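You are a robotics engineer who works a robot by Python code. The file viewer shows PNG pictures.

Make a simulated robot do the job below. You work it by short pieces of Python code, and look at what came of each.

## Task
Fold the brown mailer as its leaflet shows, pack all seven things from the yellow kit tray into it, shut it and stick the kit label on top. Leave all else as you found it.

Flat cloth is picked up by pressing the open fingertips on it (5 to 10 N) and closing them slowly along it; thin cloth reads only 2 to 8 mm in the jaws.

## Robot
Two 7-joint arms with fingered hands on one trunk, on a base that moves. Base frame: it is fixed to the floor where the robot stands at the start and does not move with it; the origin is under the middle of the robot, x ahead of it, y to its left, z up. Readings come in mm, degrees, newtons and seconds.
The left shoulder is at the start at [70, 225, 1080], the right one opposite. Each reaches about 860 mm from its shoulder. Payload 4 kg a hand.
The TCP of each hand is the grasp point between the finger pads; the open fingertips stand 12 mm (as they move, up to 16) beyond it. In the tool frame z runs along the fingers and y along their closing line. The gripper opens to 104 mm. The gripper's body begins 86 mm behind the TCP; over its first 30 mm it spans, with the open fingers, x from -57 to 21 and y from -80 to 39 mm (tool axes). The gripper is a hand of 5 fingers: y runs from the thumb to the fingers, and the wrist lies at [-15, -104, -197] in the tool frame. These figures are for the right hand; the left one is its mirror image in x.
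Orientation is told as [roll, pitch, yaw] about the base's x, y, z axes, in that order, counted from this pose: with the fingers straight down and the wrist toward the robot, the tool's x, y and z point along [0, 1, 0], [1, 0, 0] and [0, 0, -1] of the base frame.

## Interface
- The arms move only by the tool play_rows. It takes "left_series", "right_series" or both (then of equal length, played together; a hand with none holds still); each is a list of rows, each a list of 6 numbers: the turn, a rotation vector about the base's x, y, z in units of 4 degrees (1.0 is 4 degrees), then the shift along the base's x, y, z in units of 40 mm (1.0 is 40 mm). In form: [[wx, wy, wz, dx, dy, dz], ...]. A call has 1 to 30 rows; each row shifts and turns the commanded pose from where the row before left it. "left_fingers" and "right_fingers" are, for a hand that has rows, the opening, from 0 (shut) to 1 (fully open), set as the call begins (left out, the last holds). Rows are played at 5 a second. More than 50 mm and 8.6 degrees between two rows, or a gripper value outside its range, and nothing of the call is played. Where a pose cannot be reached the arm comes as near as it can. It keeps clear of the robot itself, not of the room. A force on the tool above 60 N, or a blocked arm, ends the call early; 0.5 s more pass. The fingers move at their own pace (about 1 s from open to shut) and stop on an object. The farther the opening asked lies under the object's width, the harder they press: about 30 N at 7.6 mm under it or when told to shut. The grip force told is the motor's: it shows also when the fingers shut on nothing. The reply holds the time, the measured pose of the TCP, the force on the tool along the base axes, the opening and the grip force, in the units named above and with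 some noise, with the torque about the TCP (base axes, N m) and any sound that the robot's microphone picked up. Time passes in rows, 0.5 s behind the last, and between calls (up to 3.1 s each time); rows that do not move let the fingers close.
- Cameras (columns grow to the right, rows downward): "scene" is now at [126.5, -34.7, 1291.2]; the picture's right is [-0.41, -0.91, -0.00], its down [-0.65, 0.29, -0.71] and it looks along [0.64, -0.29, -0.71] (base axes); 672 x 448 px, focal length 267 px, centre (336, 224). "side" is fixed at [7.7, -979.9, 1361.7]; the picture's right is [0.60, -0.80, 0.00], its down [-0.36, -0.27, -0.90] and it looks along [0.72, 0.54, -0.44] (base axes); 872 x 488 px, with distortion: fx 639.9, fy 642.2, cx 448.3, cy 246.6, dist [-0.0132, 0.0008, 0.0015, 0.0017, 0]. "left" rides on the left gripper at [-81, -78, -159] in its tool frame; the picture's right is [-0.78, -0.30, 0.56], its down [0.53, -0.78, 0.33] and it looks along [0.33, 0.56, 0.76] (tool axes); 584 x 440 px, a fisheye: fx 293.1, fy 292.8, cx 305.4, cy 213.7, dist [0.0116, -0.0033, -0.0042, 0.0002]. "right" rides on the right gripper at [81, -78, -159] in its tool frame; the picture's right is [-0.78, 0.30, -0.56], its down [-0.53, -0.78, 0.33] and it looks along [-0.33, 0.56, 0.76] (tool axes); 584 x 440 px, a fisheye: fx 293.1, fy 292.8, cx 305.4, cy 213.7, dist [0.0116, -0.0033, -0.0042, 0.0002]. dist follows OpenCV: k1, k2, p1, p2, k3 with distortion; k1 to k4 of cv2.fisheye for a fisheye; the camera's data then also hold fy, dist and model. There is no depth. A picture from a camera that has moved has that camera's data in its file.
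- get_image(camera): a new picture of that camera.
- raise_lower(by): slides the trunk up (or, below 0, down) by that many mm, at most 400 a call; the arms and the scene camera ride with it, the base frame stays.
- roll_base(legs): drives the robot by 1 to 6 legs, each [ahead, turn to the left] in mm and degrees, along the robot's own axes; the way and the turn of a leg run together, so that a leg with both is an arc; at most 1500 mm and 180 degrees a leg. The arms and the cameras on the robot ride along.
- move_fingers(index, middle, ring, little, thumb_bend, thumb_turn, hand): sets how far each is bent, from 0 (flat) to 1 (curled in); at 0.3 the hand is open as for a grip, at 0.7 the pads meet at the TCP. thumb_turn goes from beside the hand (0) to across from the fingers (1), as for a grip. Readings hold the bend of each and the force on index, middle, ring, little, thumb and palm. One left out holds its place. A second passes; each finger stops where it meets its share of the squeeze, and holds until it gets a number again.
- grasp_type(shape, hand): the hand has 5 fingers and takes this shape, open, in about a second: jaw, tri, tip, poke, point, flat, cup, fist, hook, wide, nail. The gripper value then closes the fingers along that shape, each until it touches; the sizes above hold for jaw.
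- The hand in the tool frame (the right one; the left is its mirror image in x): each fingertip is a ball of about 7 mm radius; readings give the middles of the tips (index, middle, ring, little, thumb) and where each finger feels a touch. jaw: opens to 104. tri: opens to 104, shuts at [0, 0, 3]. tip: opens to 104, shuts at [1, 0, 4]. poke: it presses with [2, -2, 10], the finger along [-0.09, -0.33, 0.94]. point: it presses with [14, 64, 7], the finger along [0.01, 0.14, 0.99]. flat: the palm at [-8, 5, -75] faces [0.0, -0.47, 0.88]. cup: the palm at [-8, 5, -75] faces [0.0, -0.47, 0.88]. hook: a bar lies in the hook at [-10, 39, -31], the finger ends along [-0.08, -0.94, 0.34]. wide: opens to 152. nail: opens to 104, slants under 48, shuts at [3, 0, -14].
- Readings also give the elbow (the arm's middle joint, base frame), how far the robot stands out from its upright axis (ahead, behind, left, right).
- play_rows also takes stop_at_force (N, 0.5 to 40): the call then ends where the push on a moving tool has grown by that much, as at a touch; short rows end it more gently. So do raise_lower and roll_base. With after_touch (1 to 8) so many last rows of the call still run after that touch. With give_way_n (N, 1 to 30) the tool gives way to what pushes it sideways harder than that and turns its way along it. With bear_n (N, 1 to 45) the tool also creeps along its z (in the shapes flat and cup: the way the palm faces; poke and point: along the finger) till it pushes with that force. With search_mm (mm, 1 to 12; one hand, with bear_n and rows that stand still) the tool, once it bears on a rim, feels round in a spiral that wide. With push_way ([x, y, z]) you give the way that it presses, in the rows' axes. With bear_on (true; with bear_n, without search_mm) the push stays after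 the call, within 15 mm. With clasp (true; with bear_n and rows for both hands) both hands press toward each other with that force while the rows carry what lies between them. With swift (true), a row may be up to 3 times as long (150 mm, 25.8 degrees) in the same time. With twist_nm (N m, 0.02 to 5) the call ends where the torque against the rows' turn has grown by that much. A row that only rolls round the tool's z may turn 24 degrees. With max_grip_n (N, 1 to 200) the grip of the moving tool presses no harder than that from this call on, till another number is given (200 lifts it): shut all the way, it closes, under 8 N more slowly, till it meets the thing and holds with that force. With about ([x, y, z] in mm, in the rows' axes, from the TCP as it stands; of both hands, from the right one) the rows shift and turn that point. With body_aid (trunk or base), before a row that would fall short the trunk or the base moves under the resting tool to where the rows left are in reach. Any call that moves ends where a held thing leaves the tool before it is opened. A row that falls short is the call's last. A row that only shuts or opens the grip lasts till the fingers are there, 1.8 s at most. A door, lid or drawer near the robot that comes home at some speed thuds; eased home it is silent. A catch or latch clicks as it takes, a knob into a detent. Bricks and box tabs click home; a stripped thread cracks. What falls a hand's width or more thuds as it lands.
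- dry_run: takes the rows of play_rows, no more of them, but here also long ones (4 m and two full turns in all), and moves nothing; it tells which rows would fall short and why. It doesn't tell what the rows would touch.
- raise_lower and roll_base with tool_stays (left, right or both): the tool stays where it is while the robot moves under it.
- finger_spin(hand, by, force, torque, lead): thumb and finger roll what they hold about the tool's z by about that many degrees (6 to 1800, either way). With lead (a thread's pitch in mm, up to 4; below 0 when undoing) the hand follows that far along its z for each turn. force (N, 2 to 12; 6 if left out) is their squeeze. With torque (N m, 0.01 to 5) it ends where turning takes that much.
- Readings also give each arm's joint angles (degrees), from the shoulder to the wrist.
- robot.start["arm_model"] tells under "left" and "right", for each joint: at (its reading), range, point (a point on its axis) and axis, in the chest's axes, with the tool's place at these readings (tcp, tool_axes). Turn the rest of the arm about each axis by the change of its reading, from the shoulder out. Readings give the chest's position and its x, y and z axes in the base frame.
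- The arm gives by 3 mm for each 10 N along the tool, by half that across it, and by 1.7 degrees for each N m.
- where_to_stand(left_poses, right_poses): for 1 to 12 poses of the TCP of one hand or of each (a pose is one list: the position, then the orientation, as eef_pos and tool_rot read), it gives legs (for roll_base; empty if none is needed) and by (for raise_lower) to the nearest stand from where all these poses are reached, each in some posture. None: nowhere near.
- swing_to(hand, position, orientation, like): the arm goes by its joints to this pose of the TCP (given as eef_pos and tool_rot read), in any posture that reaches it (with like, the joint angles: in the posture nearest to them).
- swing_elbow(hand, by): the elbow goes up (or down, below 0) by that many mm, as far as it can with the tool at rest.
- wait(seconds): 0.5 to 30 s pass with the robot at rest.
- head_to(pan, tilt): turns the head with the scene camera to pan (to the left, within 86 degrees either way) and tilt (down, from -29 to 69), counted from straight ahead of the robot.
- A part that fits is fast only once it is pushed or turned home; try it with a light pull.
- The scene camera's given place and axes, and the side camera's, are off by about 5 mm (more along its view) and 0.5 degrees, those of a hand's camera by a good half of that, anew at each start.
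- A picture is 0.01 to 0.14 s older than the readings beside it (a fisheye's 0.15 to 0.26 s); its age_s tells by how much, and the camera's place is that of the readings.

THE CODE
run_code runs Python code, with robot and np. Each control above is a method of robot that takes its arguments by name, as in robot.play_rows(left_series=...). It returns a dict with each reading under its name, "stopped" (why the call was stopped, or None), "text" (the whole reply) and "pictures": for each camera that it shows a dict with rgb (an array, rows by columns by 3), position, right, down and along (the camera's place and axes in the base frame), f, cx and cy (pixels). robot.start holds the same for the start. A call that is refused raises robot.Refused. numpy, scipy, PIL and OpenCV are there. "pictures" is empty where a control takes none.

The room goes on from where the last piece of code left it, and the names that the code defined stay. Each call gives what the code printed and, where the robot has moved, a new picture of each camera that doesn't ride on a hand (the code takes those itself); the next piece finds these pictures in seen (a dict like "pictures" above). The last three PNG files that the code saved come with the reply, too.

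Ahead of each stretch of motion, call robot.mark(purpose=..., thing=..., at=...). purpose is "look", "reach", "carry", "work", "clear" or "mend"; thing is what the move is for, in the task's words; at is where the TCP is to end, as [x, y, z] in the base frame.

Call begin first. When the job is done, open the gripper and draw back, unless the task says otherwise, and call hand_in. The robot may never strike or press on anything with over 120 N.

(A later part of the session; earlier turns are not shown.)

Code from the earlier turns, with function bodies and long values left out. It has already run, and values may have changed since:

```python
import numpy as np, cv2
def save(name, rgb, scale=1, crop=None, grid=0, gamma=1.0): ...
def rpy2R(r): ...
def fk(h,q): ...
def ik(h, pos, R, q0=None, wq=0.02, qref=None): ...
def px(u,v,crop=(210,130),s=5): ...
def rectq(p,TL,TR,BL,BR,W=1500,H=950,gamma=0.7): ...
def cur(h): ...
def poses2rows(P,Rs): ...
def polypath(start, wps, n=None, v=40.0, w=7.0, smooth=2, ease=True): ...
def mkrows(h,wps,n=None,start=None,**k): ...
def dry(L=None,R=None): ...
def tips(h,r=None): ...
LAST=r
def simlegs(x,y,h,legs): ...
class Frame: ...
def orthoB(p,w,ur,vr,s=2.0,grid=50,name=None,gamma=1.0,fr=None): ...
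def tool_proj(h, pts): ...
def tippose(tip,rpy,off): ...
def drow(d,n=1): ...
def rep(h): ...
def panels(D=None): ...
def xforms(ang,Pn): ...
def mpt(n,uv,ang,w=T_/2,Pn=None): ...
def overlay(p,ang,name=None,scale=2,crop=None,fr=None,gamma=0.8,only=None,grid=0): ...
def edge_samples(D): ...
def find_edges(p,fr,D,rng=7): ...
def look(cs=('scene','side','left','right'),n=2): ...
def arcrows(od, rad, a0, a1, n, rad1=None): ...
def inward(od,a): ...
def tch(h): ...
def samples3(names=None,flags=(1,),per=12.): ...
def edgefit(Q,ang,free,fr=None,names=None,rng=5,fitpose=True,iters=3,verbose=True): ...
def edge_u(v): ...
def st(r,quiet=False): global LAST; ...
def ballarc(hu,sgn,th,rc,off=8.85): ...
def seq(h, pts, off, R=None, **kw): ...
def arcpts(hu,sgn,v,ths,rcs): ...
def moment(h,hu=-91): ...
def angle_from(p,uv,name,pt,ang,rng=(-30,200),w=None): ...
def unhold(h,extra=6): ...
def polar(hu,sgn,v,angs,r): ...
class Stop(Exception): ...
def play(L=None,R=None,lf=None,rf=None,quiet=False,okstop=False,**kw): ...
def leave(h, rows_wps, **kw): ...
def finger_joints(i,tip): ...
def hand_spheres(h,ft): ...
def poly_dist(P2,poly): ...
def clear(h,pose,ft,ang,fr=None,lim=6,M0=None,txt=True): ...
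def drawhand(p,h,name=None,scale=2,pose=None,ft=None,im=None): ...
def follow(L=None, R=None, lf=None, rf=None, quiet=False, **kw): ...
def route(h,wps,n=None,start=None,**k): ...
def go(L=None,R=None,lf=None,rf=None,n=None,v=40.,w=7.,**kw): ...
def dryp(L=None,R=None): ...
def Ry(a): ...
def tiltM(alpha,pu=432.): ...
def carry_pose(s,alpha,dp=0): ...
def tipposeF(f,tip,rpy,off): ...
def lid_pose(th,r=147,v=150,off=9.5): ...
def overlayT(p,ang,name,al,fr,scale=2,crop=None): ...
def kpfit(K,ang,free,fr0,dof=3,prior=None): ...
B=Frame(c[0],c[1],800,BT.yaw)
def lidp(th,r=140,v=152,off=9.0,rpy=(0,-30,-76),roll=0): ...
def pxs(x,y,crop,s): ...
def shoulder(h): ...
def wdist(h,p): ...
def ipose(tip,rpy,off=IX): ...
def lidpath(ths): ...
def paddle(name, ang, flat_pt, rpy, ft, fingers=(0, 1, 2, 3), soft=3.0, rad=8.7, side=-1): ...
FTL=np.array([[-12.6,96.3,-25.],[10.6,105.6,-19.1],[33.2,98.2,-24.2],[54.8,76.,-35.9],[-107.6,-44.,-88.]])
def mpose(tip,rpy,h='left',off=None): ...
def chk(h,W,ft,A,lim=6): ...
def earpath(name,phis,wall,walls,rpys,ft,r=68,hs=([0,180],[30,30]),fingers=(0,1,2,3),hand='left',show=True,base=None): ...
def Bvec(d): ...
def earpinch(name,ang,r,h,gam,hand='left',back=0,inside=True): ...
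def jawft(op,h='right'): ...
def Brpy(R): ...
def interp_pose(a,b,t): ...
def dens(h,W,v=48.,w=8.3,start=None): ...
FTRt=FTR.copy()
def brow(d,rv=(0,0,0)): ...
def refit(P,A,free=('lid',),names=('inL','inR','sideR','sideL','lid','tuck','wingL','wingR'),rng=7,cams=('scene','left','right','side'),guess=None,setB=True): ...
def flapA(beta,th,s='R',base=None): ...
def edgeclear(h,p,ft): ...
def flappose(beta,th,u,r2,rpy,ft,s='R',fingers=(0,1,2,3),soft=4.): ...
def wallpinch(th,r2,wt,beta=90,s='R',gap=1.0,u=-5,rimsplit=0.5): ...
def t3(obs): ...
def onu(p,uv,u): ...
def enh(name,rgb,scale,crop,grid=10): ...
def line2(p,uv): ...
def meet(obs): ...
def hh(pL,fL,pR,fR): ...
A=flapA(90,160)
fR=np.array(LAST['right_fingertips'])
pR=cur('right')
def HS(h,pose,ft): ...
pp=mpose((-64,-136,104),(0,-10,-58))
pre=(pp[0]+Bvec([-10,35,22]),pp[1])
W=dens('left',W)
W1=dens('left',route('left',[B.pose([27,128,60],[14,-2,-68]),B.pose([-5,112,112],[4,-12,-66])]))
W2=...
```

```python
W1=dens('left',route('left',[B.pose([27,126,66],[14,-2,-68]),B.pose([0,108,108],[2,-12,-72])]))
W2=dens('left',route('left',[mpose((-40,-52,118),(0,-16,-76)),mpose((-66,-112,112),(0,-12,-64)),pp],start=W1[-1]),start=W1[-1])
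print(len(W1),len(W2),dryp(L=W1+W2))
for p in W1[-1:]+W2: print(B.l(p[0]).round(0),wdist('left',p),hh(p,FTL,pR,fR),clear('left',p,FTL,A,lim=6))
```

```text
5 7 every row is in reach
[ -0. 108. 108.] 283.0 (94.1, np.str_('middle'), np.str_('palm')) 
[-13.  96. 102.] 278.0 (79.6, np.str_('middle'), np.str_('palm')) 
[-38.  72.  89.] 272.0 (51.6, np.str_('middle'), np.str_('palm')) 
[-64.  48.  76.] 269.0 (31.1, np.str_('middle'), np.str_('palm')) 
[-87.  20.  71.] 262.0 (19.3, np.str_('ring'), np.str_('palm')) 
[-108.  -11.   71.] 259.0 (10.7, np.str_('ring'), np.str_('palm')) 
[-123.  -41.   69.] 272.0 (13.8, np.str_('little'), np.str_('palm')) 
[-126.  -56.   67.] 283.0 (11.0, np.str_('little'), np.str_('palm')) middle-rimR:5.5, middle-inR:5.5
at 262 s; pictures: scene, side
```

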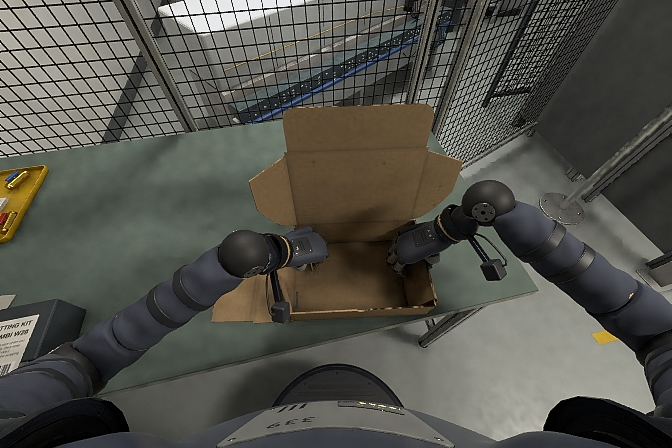

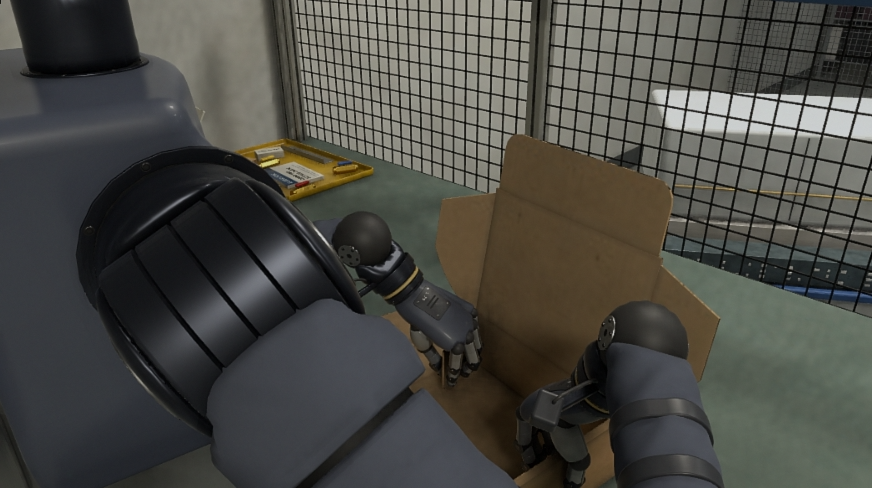

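```python
robot.mark(purpose='reach',thing='top of the right side wall of the mailer',at=[float(x) for x in pp[0]])
follow(L=W1,lf=0.3)
r=st(robot.grasp_type(shape='flat',hand='left')); print(r['left_fingertips'])
P=look(('scene','right'),2); save('right.png',P['right']['rgb'],2,gamma=0.75)
```

```text
t 264.2
   L [-0.4, 108.3, 107.8] [1.8, -12.0, -71.8] F [0.7, 0.3, -0.9] open 31.5 ff [0.0, 0.0, 0.0, 0.1, 0.0, 0.0]
   R [-7.4, -125.0, 32.2] [-1.0, 9.9, 90.0] F [1.2, 2.9, 20.8] open 26.7 ff [16.4, 11.5, 3.1, 0.1, 25.1, 0.0]
t 265.1
   L [-0.7, 108.2, 107.3] [1.8, -12.0, -71.8] F [0.2, -0.1, -1.1] open 96.1 ff [0.0, 0.0, 0.0, 0.0, 0.1, 0.0]
   R [-7.4, -125.0, 32.2] [-1.0, 9.9, 90.0] F [0.8, 2.6, 21.6] open 26.9 ff [16.4, 11.2, 3.0, 0.0, 25.1, 0.0]
[[-10.6, 92.3, -20.2], [10.8, 103.4, -15.7], [33.8, 93.7, -20.1], [54.1, 72.3, -32.7], [-44.6, 54.1, -46.5]]
at 265 s; pictures: scene, side, right.png
```

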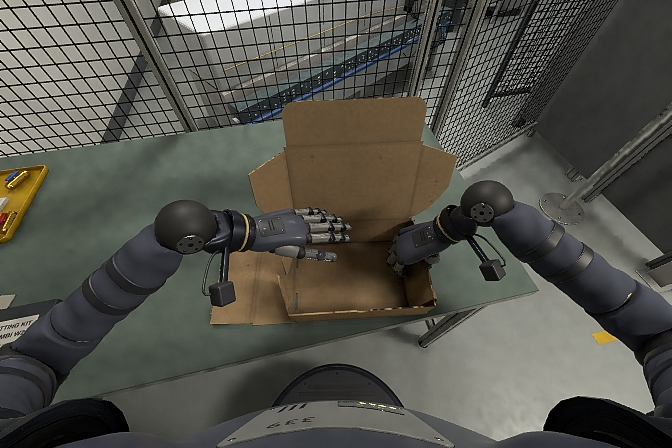

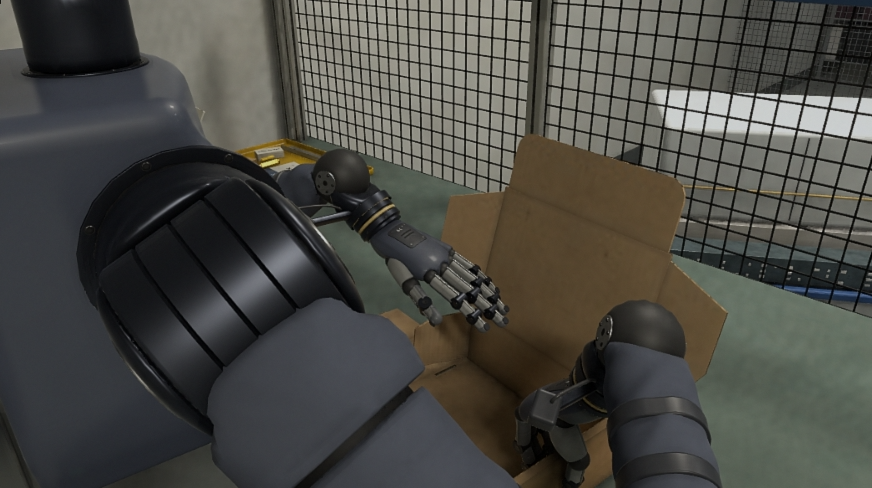

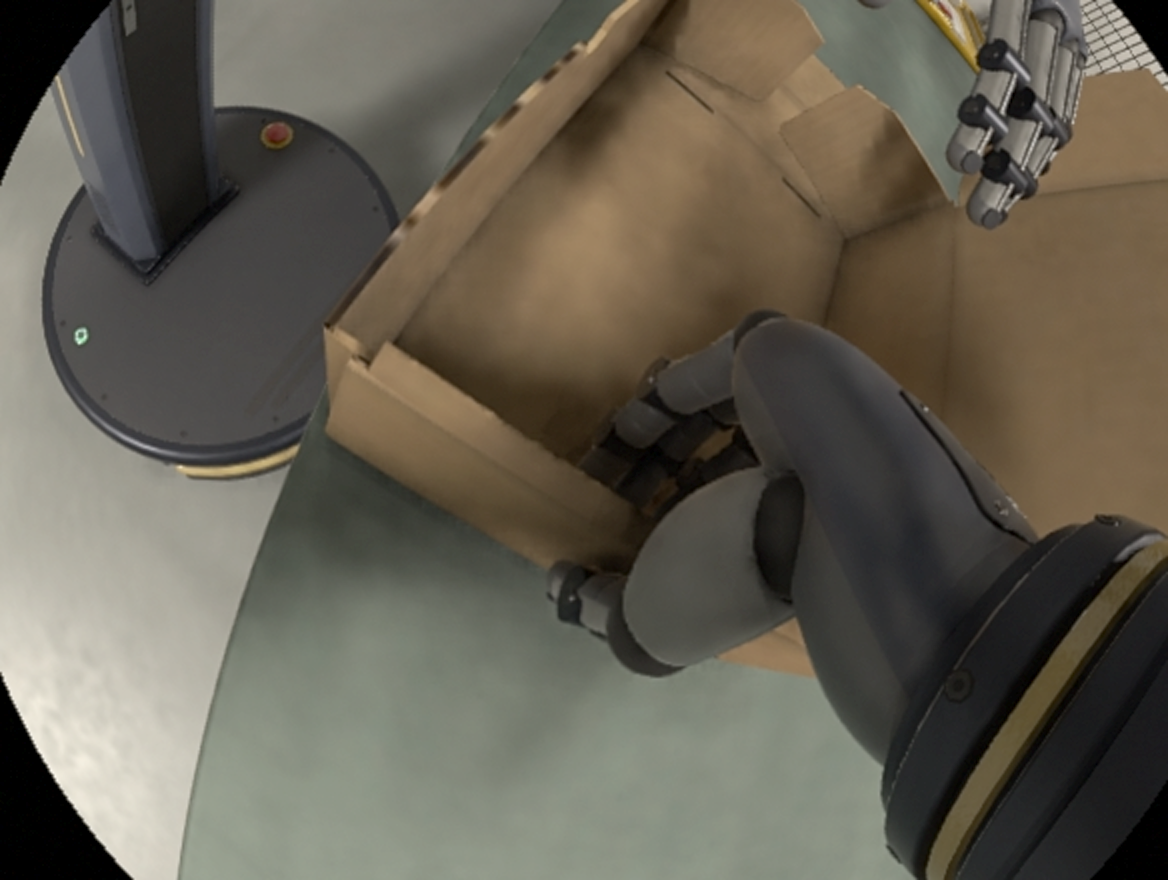

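```python
FTLt=np.array(FTRt)*[-1,1,1]
W2=dens('left',route('left',[mpose((-40,-52,119),(0,-16,-76)),mpose((-66,-112,114),(0,-12,-64)),mpose((-64,-136,107),(0,-10,-58))]))
for p in W2: print(hh(p,FTLt,cur('right'),fR),clear('left',p,FTLt,A,lim=6))
r=follow(L=W2); print(r['left_fingertips']); print([B.l(cur('left')[0]+cur('left')[1]@np.array(t)).round(1) for t in r['left_fingertips']])
P=look(('left','right','side'),6); save('right.png',P['right']['rgb'],4,crop=(120,100,400,330),gamma=0.75); save('left.png',P['left']['rgb'],2,gamma=0.7)
print(B.l(P['left']['position']))
```

```text
(79.7, np.str_('middle'), np.str_('palm')) 
(51.5, np.str_('middle'), np.str_('palm')) 
(30.7, np.str_('middle'), np.str_('palm')) 
(19.0, np.str_('ring'), np.str_('palm')) 
(10.8, np.str_('ring'), np.str_('palm')) 
(14.3, np.str_('little'), np.str_('palm')) 
(11.1, np.str_('little'), np.str_('palm')) 
t 267.8
   L [-123.7, -57.7, 65.8] [0.0, -9.9, -57.8] F [-0.8, 0.3, -0.2] open 0.0 ff [0.0, 0.0, 0.1, 0.0, 0.1, 0.0]
   R [-7.3, -125.4, 31.9] [-1.0, 10.0, 90.0] F [0.6, 1.8, 19.0] open 26.3 ff [16.0, 10.7, 2.7, 0.0, 25.0, 0.0]
[[-11.7, 95.3, -23.8], [10.0, 105.8, -19.2], [33.1, 96.7, -23.9], [55.2, 76.3, -37.1], [-39.5, 56.6, -46.8]]
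[array([ -85.8, -139.9,  105.6]), array([ -61.5, -137.8,  102.9]), array([ -47.2, -117.2,  106. ]), array([-40.4, -86.5, 115.5]), array([-131.7, -119.1,  121.6])]
[-245.52956445   -7.99539074  211.07487208]
at 268 s; pictures: scene, side, right.png, left.png
```

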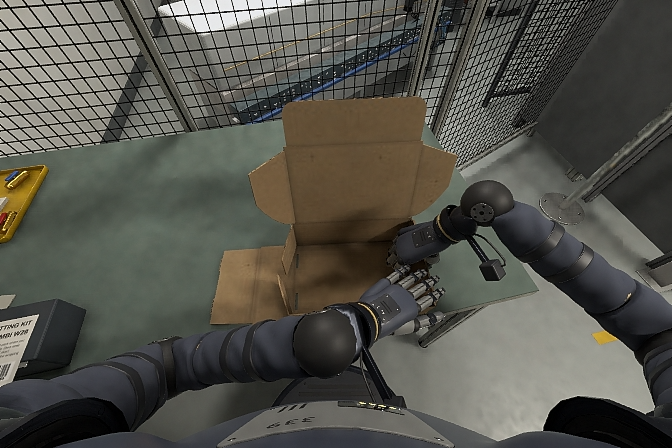

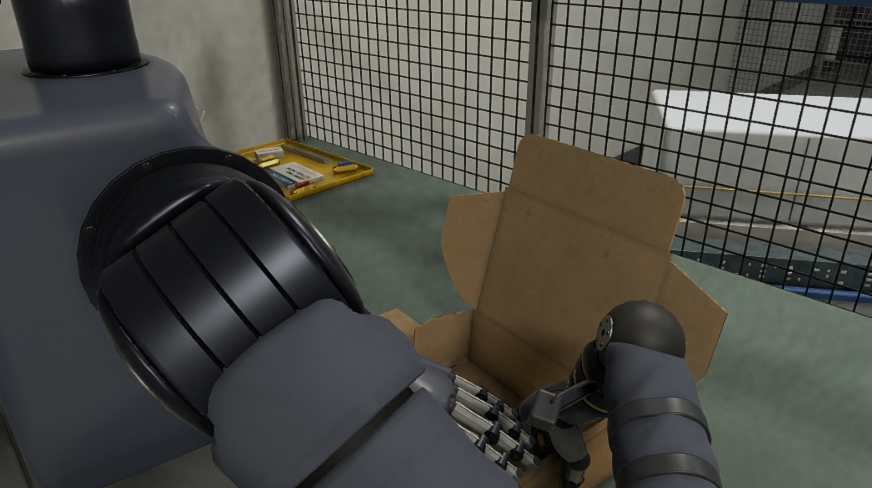

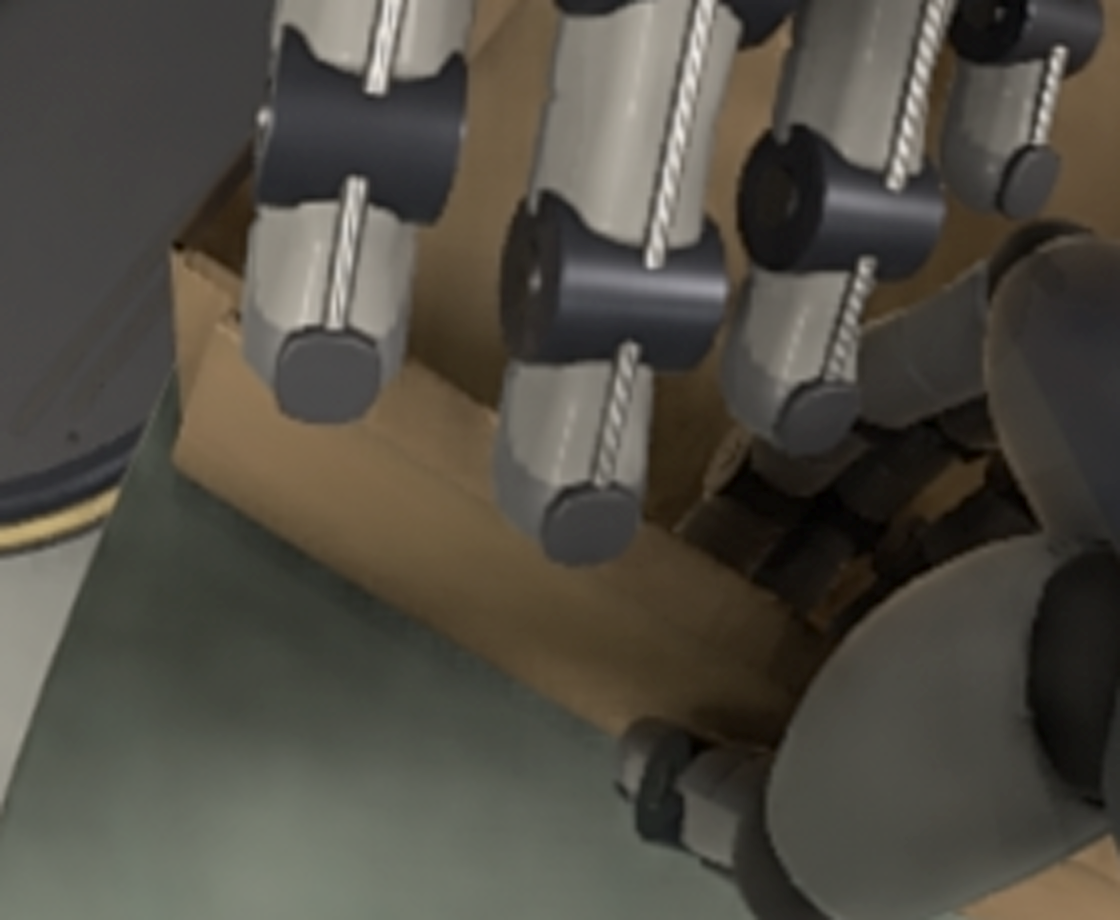

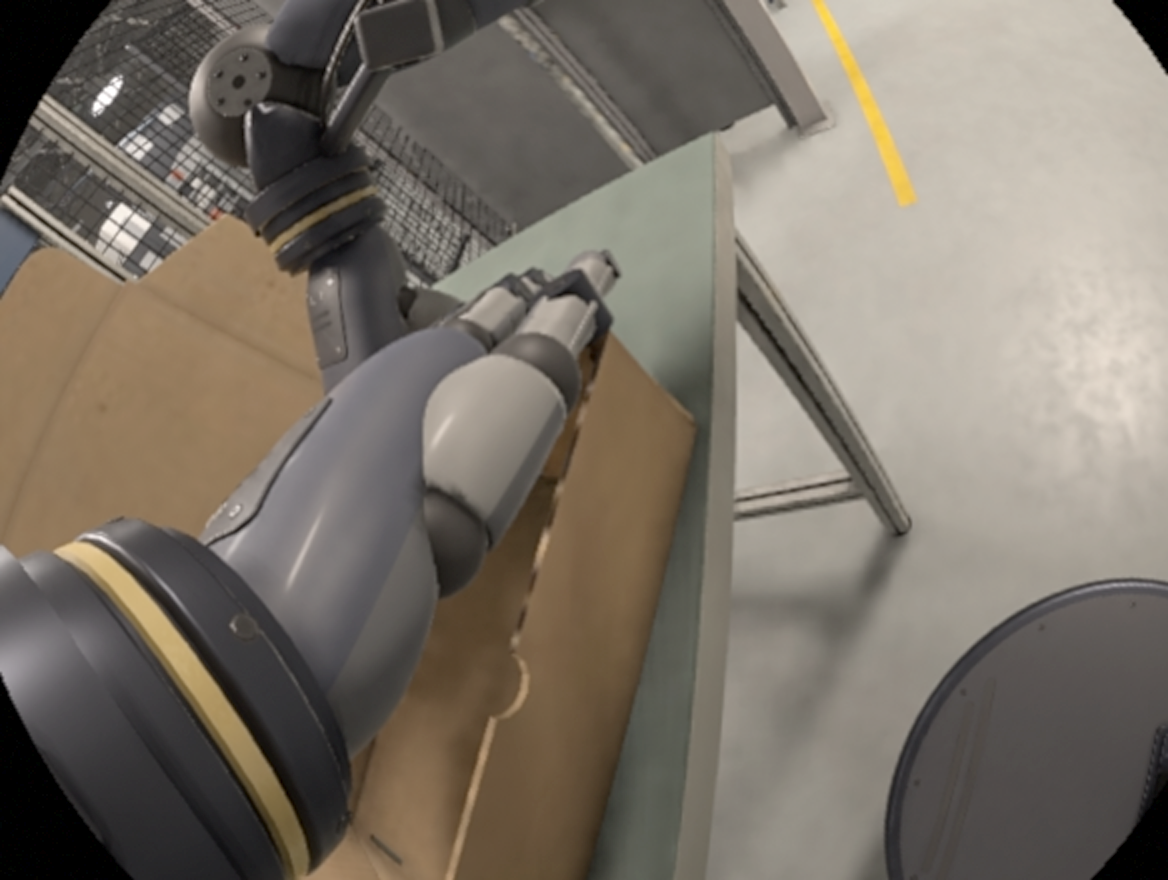

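```python
def tipsB(h,r=None):
    r=r or LAST; p=np.array(r[h+'_eef_pos']); R=rpy2R(r[h+'_tool_rot'])
    return [B.l(p+R@np.array(t)).round(1).tolist() for t in r[h+'_fingertips']]
def touchB(h,r=None):
    r=r or LAST; p=np.array(r[h+'_eef_pos']); R=rpy2R(r[h+'_tool_rot'])
    out=[]
    for t in (r.get(h+'_touch') or []):
        try: out.append(B.l(p+R@np.array(t,float)).round(1).tolist())
        except Exception: out.append(None)
    return out
robot.mark(purpose='work',thing='right inner wall of the mailer: press its top down',at=[float(x) for x in B.w([-124,-56,52])])
r=st(robot.play_rows(left_series=[brow((0,0.3,-2))]*8,stop_at_force=2.5)); print(tipsB('left'),touchB('left'))
r=st(robot.play_rows(left_series=[[0]*6]*6,bear_n=20,push_way=[float(x) for x in Bvec((0,0.25,-0.97))],bear_on=True)); print(tipsB('left'),touchB('left'))
print(tipsB('right'),touchB('right'))
P=look(('right',),4); save('right.png',P['right']['rgb'],4,crop=(120,100,400,330),gamma=0.75)
```

```text
t 270.0
   L [-122.7, -55.9, 55.7] [0.4, -9.9, -58.0] F [-0.3, -0.6, 2.3] open 0.0 ff [0.0, 2.1, 0.0, 0.1, 0.1, 0.1]
   R [-6.4, -125.7, 33.4] [-1.2, 9.5, 90.1] F [0.1, -1.3, 4.0] open 25.7 ff [13.7, 7.3, 2.5, 0.0, 24.3, 0.0]
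   >> stopped in row 8 (left hand): the force on the tool changed by as much as was asked; the commanded pose now lies on the row's line, as far along as the tool got
[[-84.6, -139.6, 96.9], [-59.4, -136.5, 94.9], [-46.5, -115.7, 96.1], [-39.7, -85.0, 105.7], [-131.1, -117.5, 111.3]] [None, [-60.0, -134.3, 90.9], None, None, None]
t 271.7
   L [-122.6, -55.4, 41.9] [0.4, -12.1, -58.5] F [0.4, -5.8, 13.0] open 0.0 ff [4.1, 9.9, 0.0, 0.0, 0.1, 0.0]
   R [-6.5, -126.0, 33.3] [-1.2, 9.5, 90.1] F [-0.7, 0.4, 4.4] open 25.7 ff [13.8, 6.9, 2.6, 0.1, 23.6, 0.0]
[[-86.2, -140.0, 91.5], [-61.0, -138.0, 91.6], [-47.8, -114.5, 85.8], [-40.9, -83.6, 94.5], [-132.7, -115.1, 99.3]] [[-86.4, -136.1, 88.5], [-61.8, -134.5, 89.1], None, None, None]
[[-12.0, -106.6, 26.9], [4.5, -105.0, 27.1], [21.6, -107.1, 31.6], [35.8, -103.9, 42.7], [-7.1, -143.2, 35.4]] [[-11.1, -110.8, 26.2], [5.9, -109.5, 21.8], [21.0, -112.1, 29.4], None, [-6.7, -138.5, 33.8]]
at 272 s; pictures: scene, side, right.png
```

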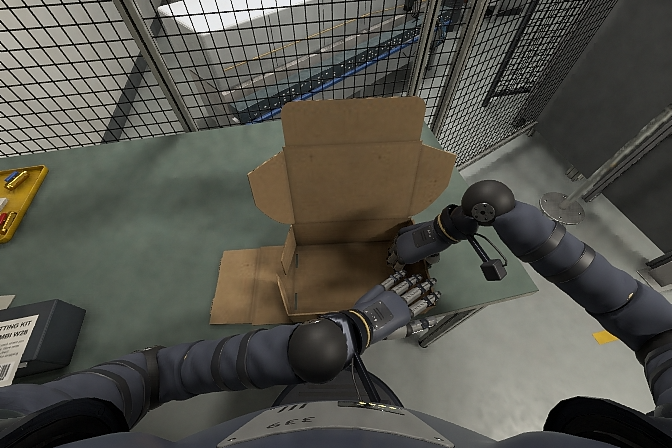

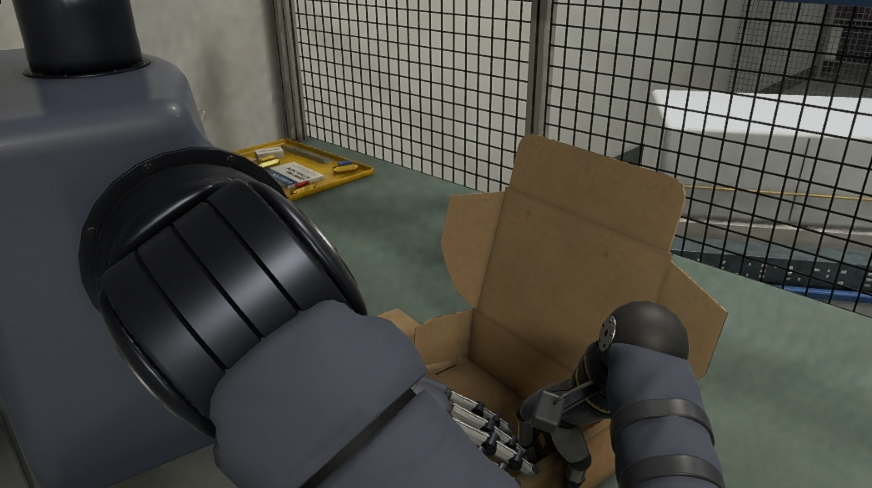

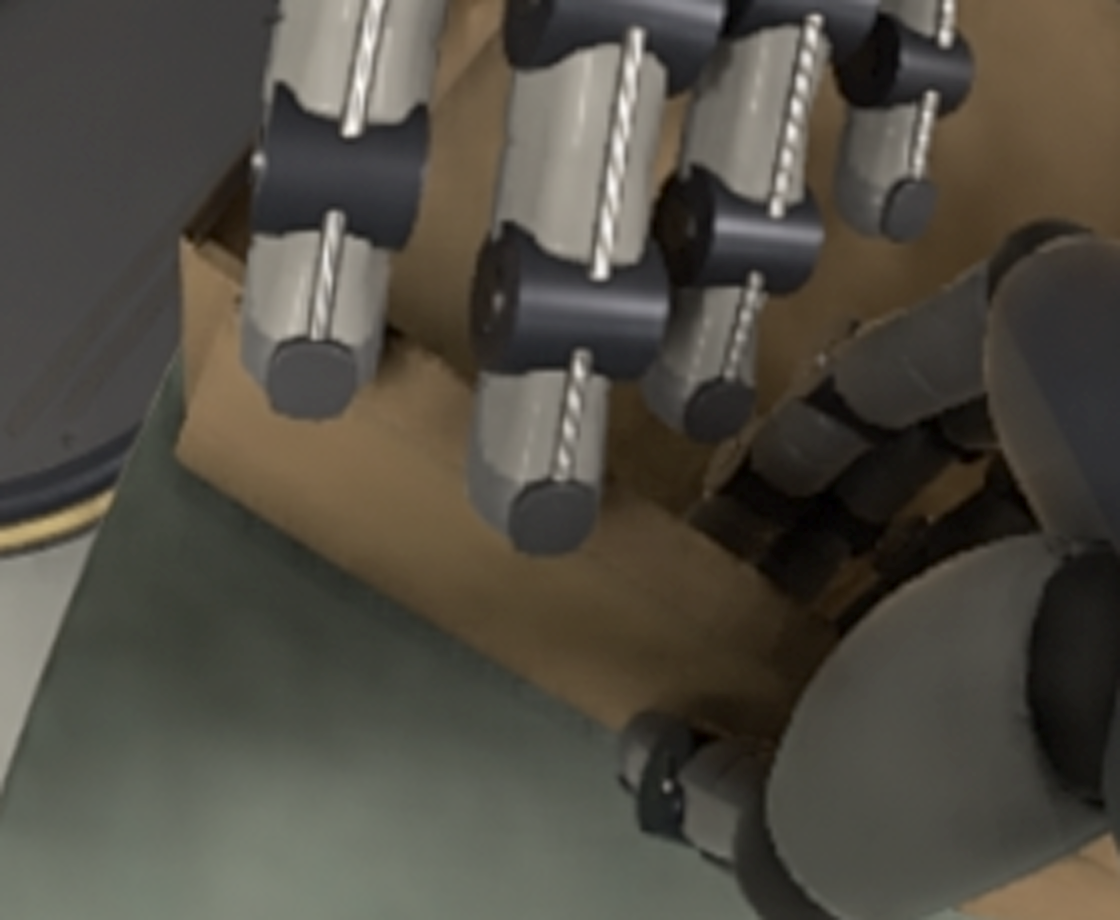

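```python
r=st(robot.play_rows(right_series=[brow((0,1.6,0))]*3,right_fingers=0.34)); print(tipsB('left')[:2],touchB('left')[:2]); print(touchB('right'))
r=st(robot.play_rows(left_series=[[0]*6]*8,bear_n=24,push_way=[float(x) for x in Bvec((0,0.3,-0.95))],bear_on=True)); print(tipsB('left'),touchB('left'))
print(tipsB('right'),touchB('right'))
P=look(('right',),4); save('right.png',P['right']['rgb'],4,crop=(120,100,400,330),gamma=0.75)
```

```text
t 273.0
   L [-121.1, -55.2, 45.9] [0.4, -13.5, -58.7] F [1.1, -6.1, 21.6] open 0.0 ff [6.8, 14.3, 0.0, 0.0, 0.0, 0.0]
   R [-5.7, -121.9, 33.1] [-0.9, 10.0, 90.0] F [1.1, -2.7, 0.2] open 34.7 ff [0.8, 0.2, 0.1, 0.1, 3.1, 0.1]
[[-86.5, -136.4, 93.2], [-59.6, -134.8, 93.0]] [[-86.2, -131.9, 89.0], [-60.1, -133.0, 89.9]]
[[-11.8, -104.5, 22.9], None, None, None, [-5.2, -137.8, 34.0]]
t 273.9
   L [-120.5, -57.8, 51.7] [0.6, -15.7, -58.9] F [2.0, -4.3, 9.2] open 95.7 ff [0.1, 9.1, 0.1, 0.0, 0.0, 0.0]
   R [-6.5, -119.4, 32.0] [-0.9, 9.9, 90.0] F [-1.3, 2.2, -0.3] open 36.2 ff [1.0, 0.4, 0.0, 0.0, 0.0, 0.0]
   >> stopped in row 2 (right hand): the held thing left the tool; the commanded pose is now the measured one
[[-88.1, -133.9, 93.5], [-64.1, -130.6, 87.8], [-47.7, -114.9, 101.2], [-40.9, -83.6, 108.6], [-133.1, -114.3, 111.7]] [None, [-64.0, -125.4, 88.0], None, None, None]
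[[-12.5, -93.9, 23.0], [4.0, -95.5, 23.7], [21.8, -94.3, 28.2], [36.2, -90.8, 39.5], [-6.7, -145.2, 33.8]] [[-13.1, -99.3, 21.9], [3.5, -101.4, 21.4], None, None, None]
at 274 s; pictures: scene, side, right.png
```

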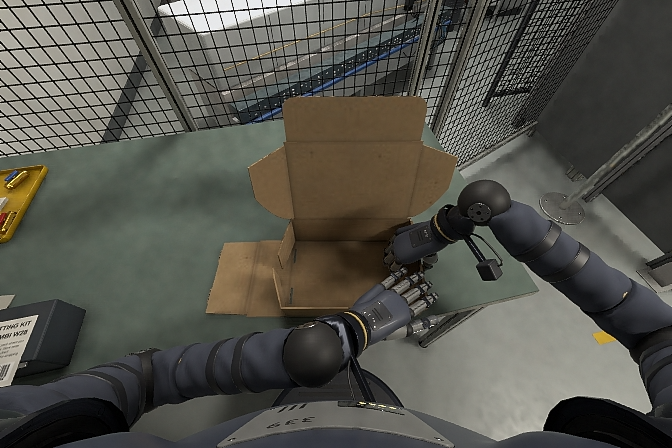

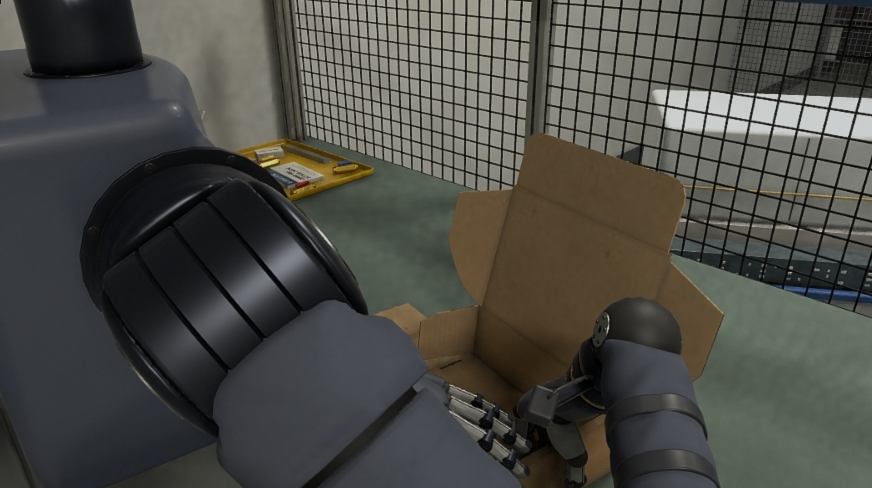

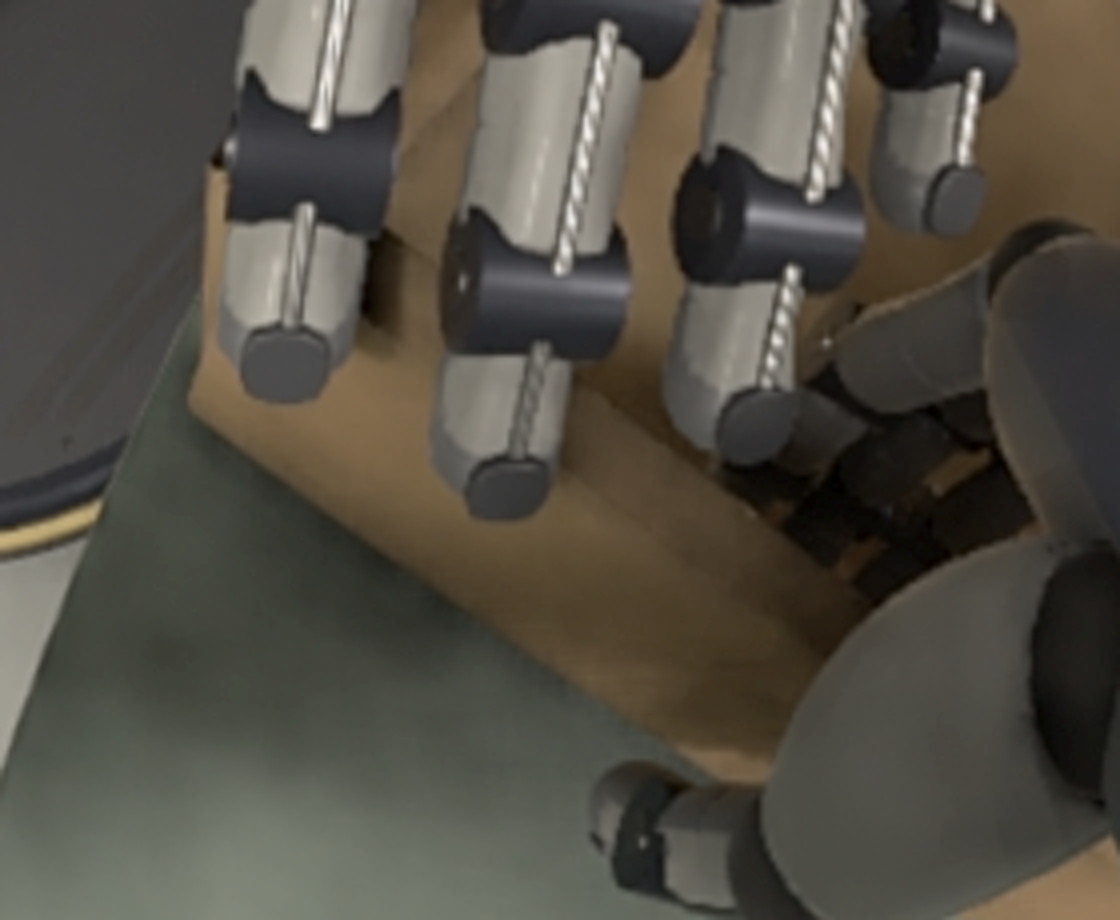

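```python
P=look(n=4)
A=dict(A); A.update(back=84,front=82,lid=-11,wingL=29,wingR=1,earBL=77,earFL=74,rimR=60,inR=90)
Bold=Frame(*B.__dict__.get('args',())) if False else None
print(B.__dict__)
out=refit(P,A,free=('back','lid','front'),names=('inL','sideL','lid','tuck','wingR','front'),rng=9,setB=False)
print(out)
```

```text
{'o': array([ 521.28033775, -650.20357178,  800.        ]), 'yaw': np.float64(-15.303774961677078), 'R': array([[ 0.96454003,  0.2639366 ,  0.        ],
       [-0.2639366 ,  0.96454003, -0.        ],
       [-0.        ,  0.        ,  1.        ]])}
pose [ 525.5 -638.   -18.9] {'back': np.float64(76.3), 'lid': np.float64(-0.4), 'front': np.float64(82.0)} n [36, 1, 22] rms 0.69
{'front': np.float64(82.0), 'back': np.float64(76.32217709275305), 'lid': np.float64(-0.43950044235966607), 'wingL': 29, 'wingR': 1, 'earFL': 74, 'earFR': 90, 'earBL': 77, 'earBR': 90, 'sideR': 90, 'rimR': 60, 'inR': 90}
at 274 s; pictures: none, as the robot has not moved
```

```python
B0=(B.o.copy(),B.yaw)
B.set(525.5,-638.0,800,-18.9)
A.update(back=85,lid=-10)
A=refit(P,A,free=('back','lid','front'),names=('inL','sideL','lid','tuck','wingR','front','earBL','earFL'),rng=5)
overlay(P['scene'],A,'a.png',4,(190,80,480,340))
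overlay(P['right'],A,'b.png',4,(120,100,400,330),only=['sideR','rimR','front','base'])
overlay(P['left'],A,'c.png',2,None,only=['sideR','front','base'])
st(LAST); print(tipsB('left'),touchB('left')); print(tipsB('right'),touchB('right'))
```

```text
pose [ 526.4 -639.1  -18.6] {'back': np.float64(81.7), 'lid': np.float64(-8.0), 'front': np.float64(82.8)} n [40, 7, 25] rms 0.79
t 273.9
   L [-118.3, -76.7, 51.7] [0.6, -15.7, -55.6] F [2.3, -4.2, 9.2] open 95.7 ff [0.1, 9.1, 0.1, 0.0, 0.0, 0.0]
   R [-1.0, -131.8, 32.0] [-0.9, 9.9, 93.3] F [-1.5, 2.1, -0.3] open 36.2 ff [1.0, 0.4, 0.0, 0.0, 0.0, 0.0]
   >> stopped in row 2 (right hand): the held thing left the tool; the commanded pose is now the measured one
[[-81.6, -150.9, 93.5], [-57.8, -146.2, 87.8], [-42.3, -129.6, 101.2], [-37.4, -98.0, 108.6], [-127.6, -133.9, 111.7]] [None, [-58.0, -141.0, 88.0], None, None, None]
[[-8.4, -106.6, 23.0], [8.1, -107.3, 23.7], [25.9, -105.1, 28.2], [40.0, -100.7, 39.5], [0.3, -157.5, 33.8]] [[-8.7, -112.0, 21.9], [8.0, -113.2, 21.4], None, None, None]
at 274 s; pictures: a.png, b.png, c.png
```

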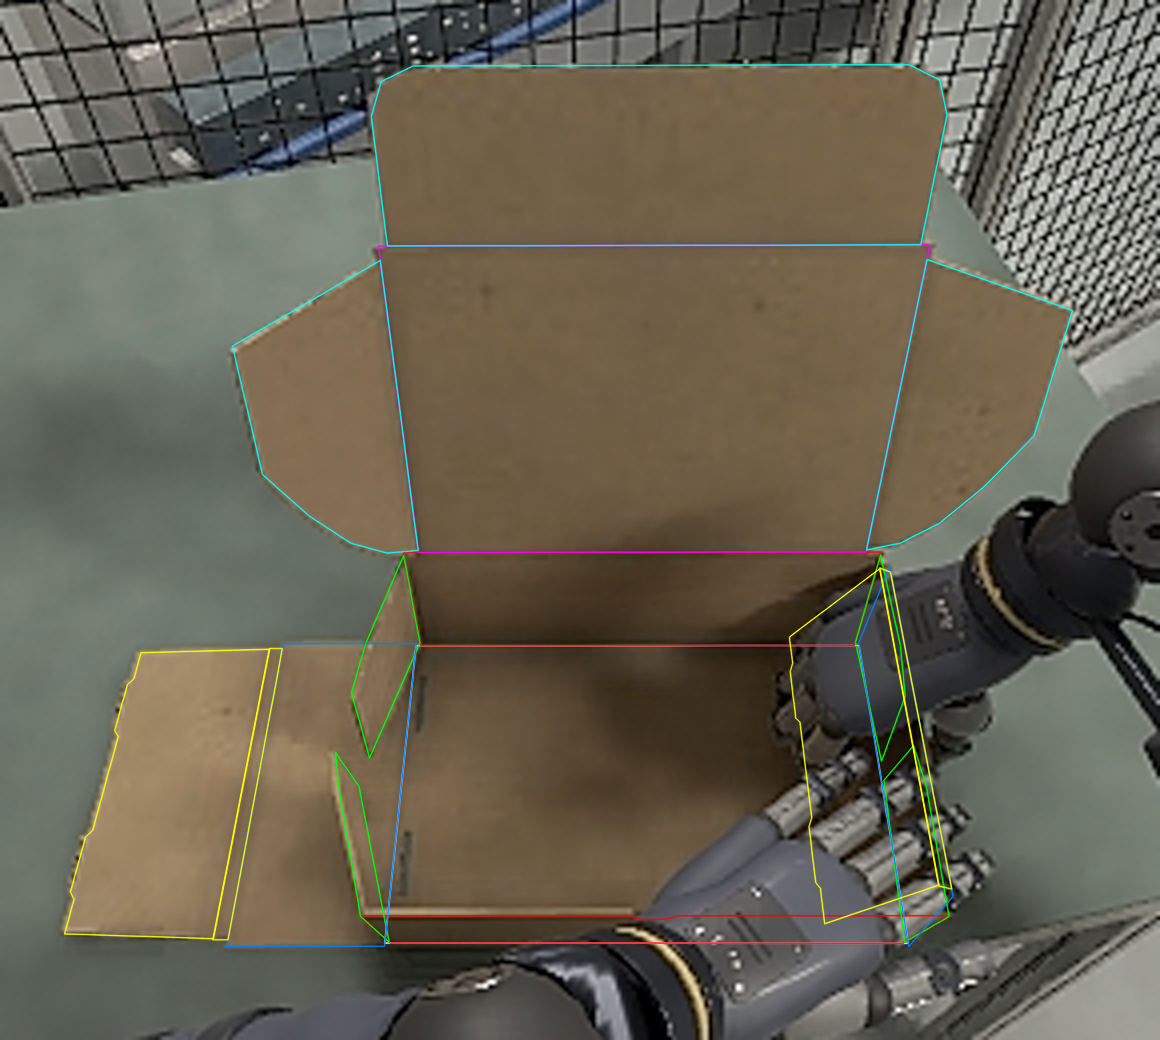

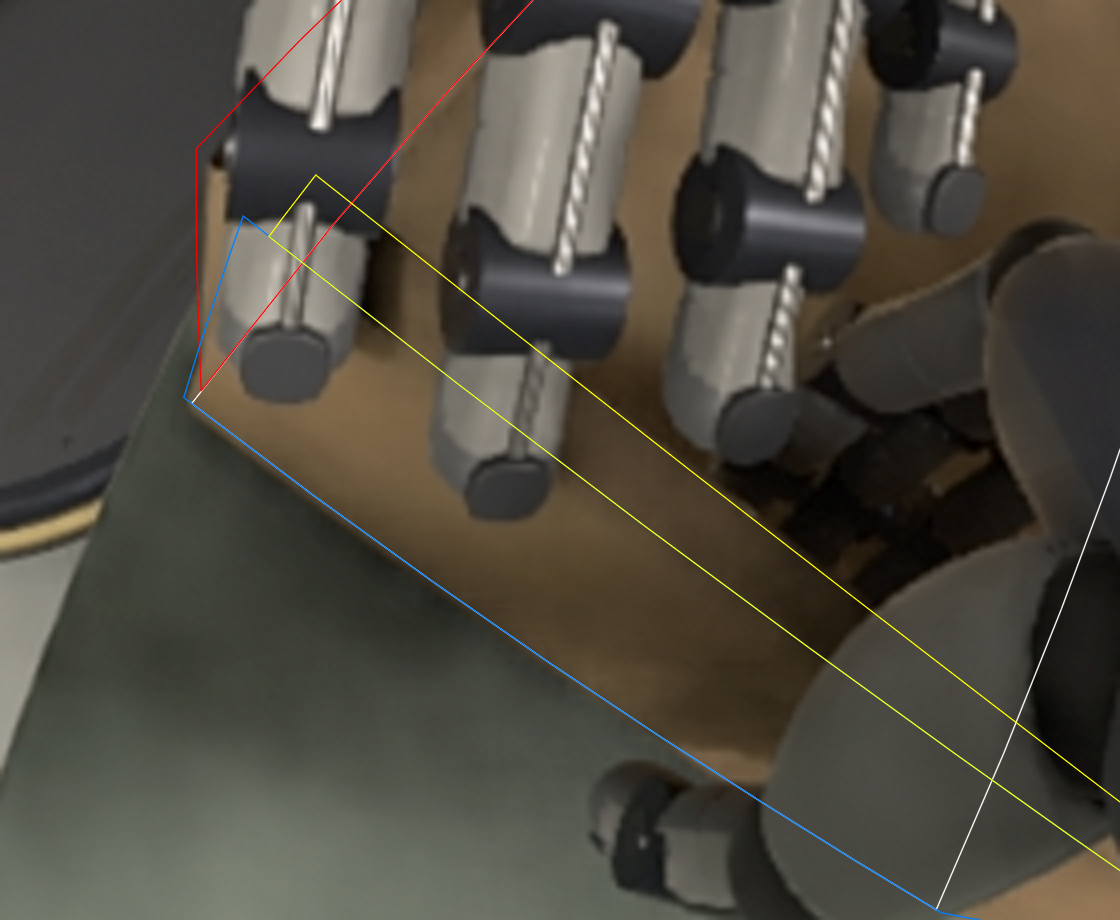

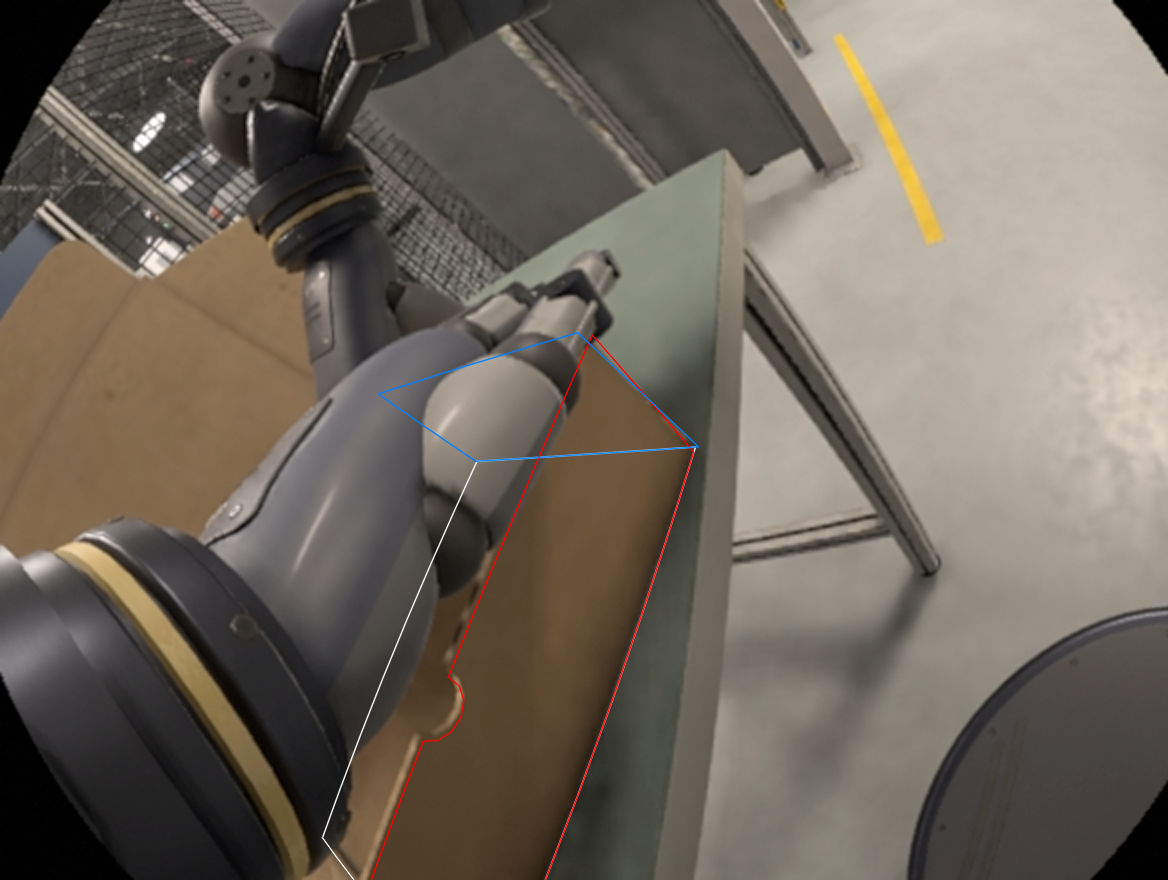

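```python
robot.mark(purpose='work',thing='right inner wall of the mailer: press it out against the ears',at=[float(x) for x in B.w([-1,-138,31])])
r=st(robot.play_rows(right_series=[brow((0,-1.4,-0.2),(0,0,-0.5))]*5+[[0]*6]*2,right_fingers=0.0,max_grip_n=10,left_series=[brow((0,0.3,-1.2))]*5+[[0]*6]*2))
print(tipsB('left')[:2],touchB('left')[:2]); print(tipsB('right'),touchB('right'))
P=look(('right','scene'),4); overlay(P['right'],A,'b.png',4,(120,100,400,330),only=['sideR','front','base'])
```

```text
t 275.8
   L [-120.0, -72.3, 41.6] [0.5, -14.9, -55.6] F [-1.7, 0.6, 5.7] open 0.0 ff [0.0, 4.1, 1.3, 0.0, 0.0, 0.0]
   R [1.1, -139.9, 31.4] [-1.0, 9.8, 91.0] F [-0.3, -1.0, 0.0] open 22.1 ff [1.9, 0.3, 0.2, 0.0, 4.3, 0.0]
[[-81.0, -150.0, 89.3], [-55.9, -145.9, 85.9]] [None, [-60.1, -137.4, 86.2]]
[[-5.0, -118.6, 24.0], [12.1, -117.0, 24.6], [28.2, -118.0, 28.4], [42.9, -115.3, 40.7], [1.6, -145.9, 30.5]] [[-4.6, -124.0, 23.6], [12.4, -123.7, 24.5], None, None, [1.0, -140.0, 31.4]]
at 276 s; pictures: scene, side, b.png
```

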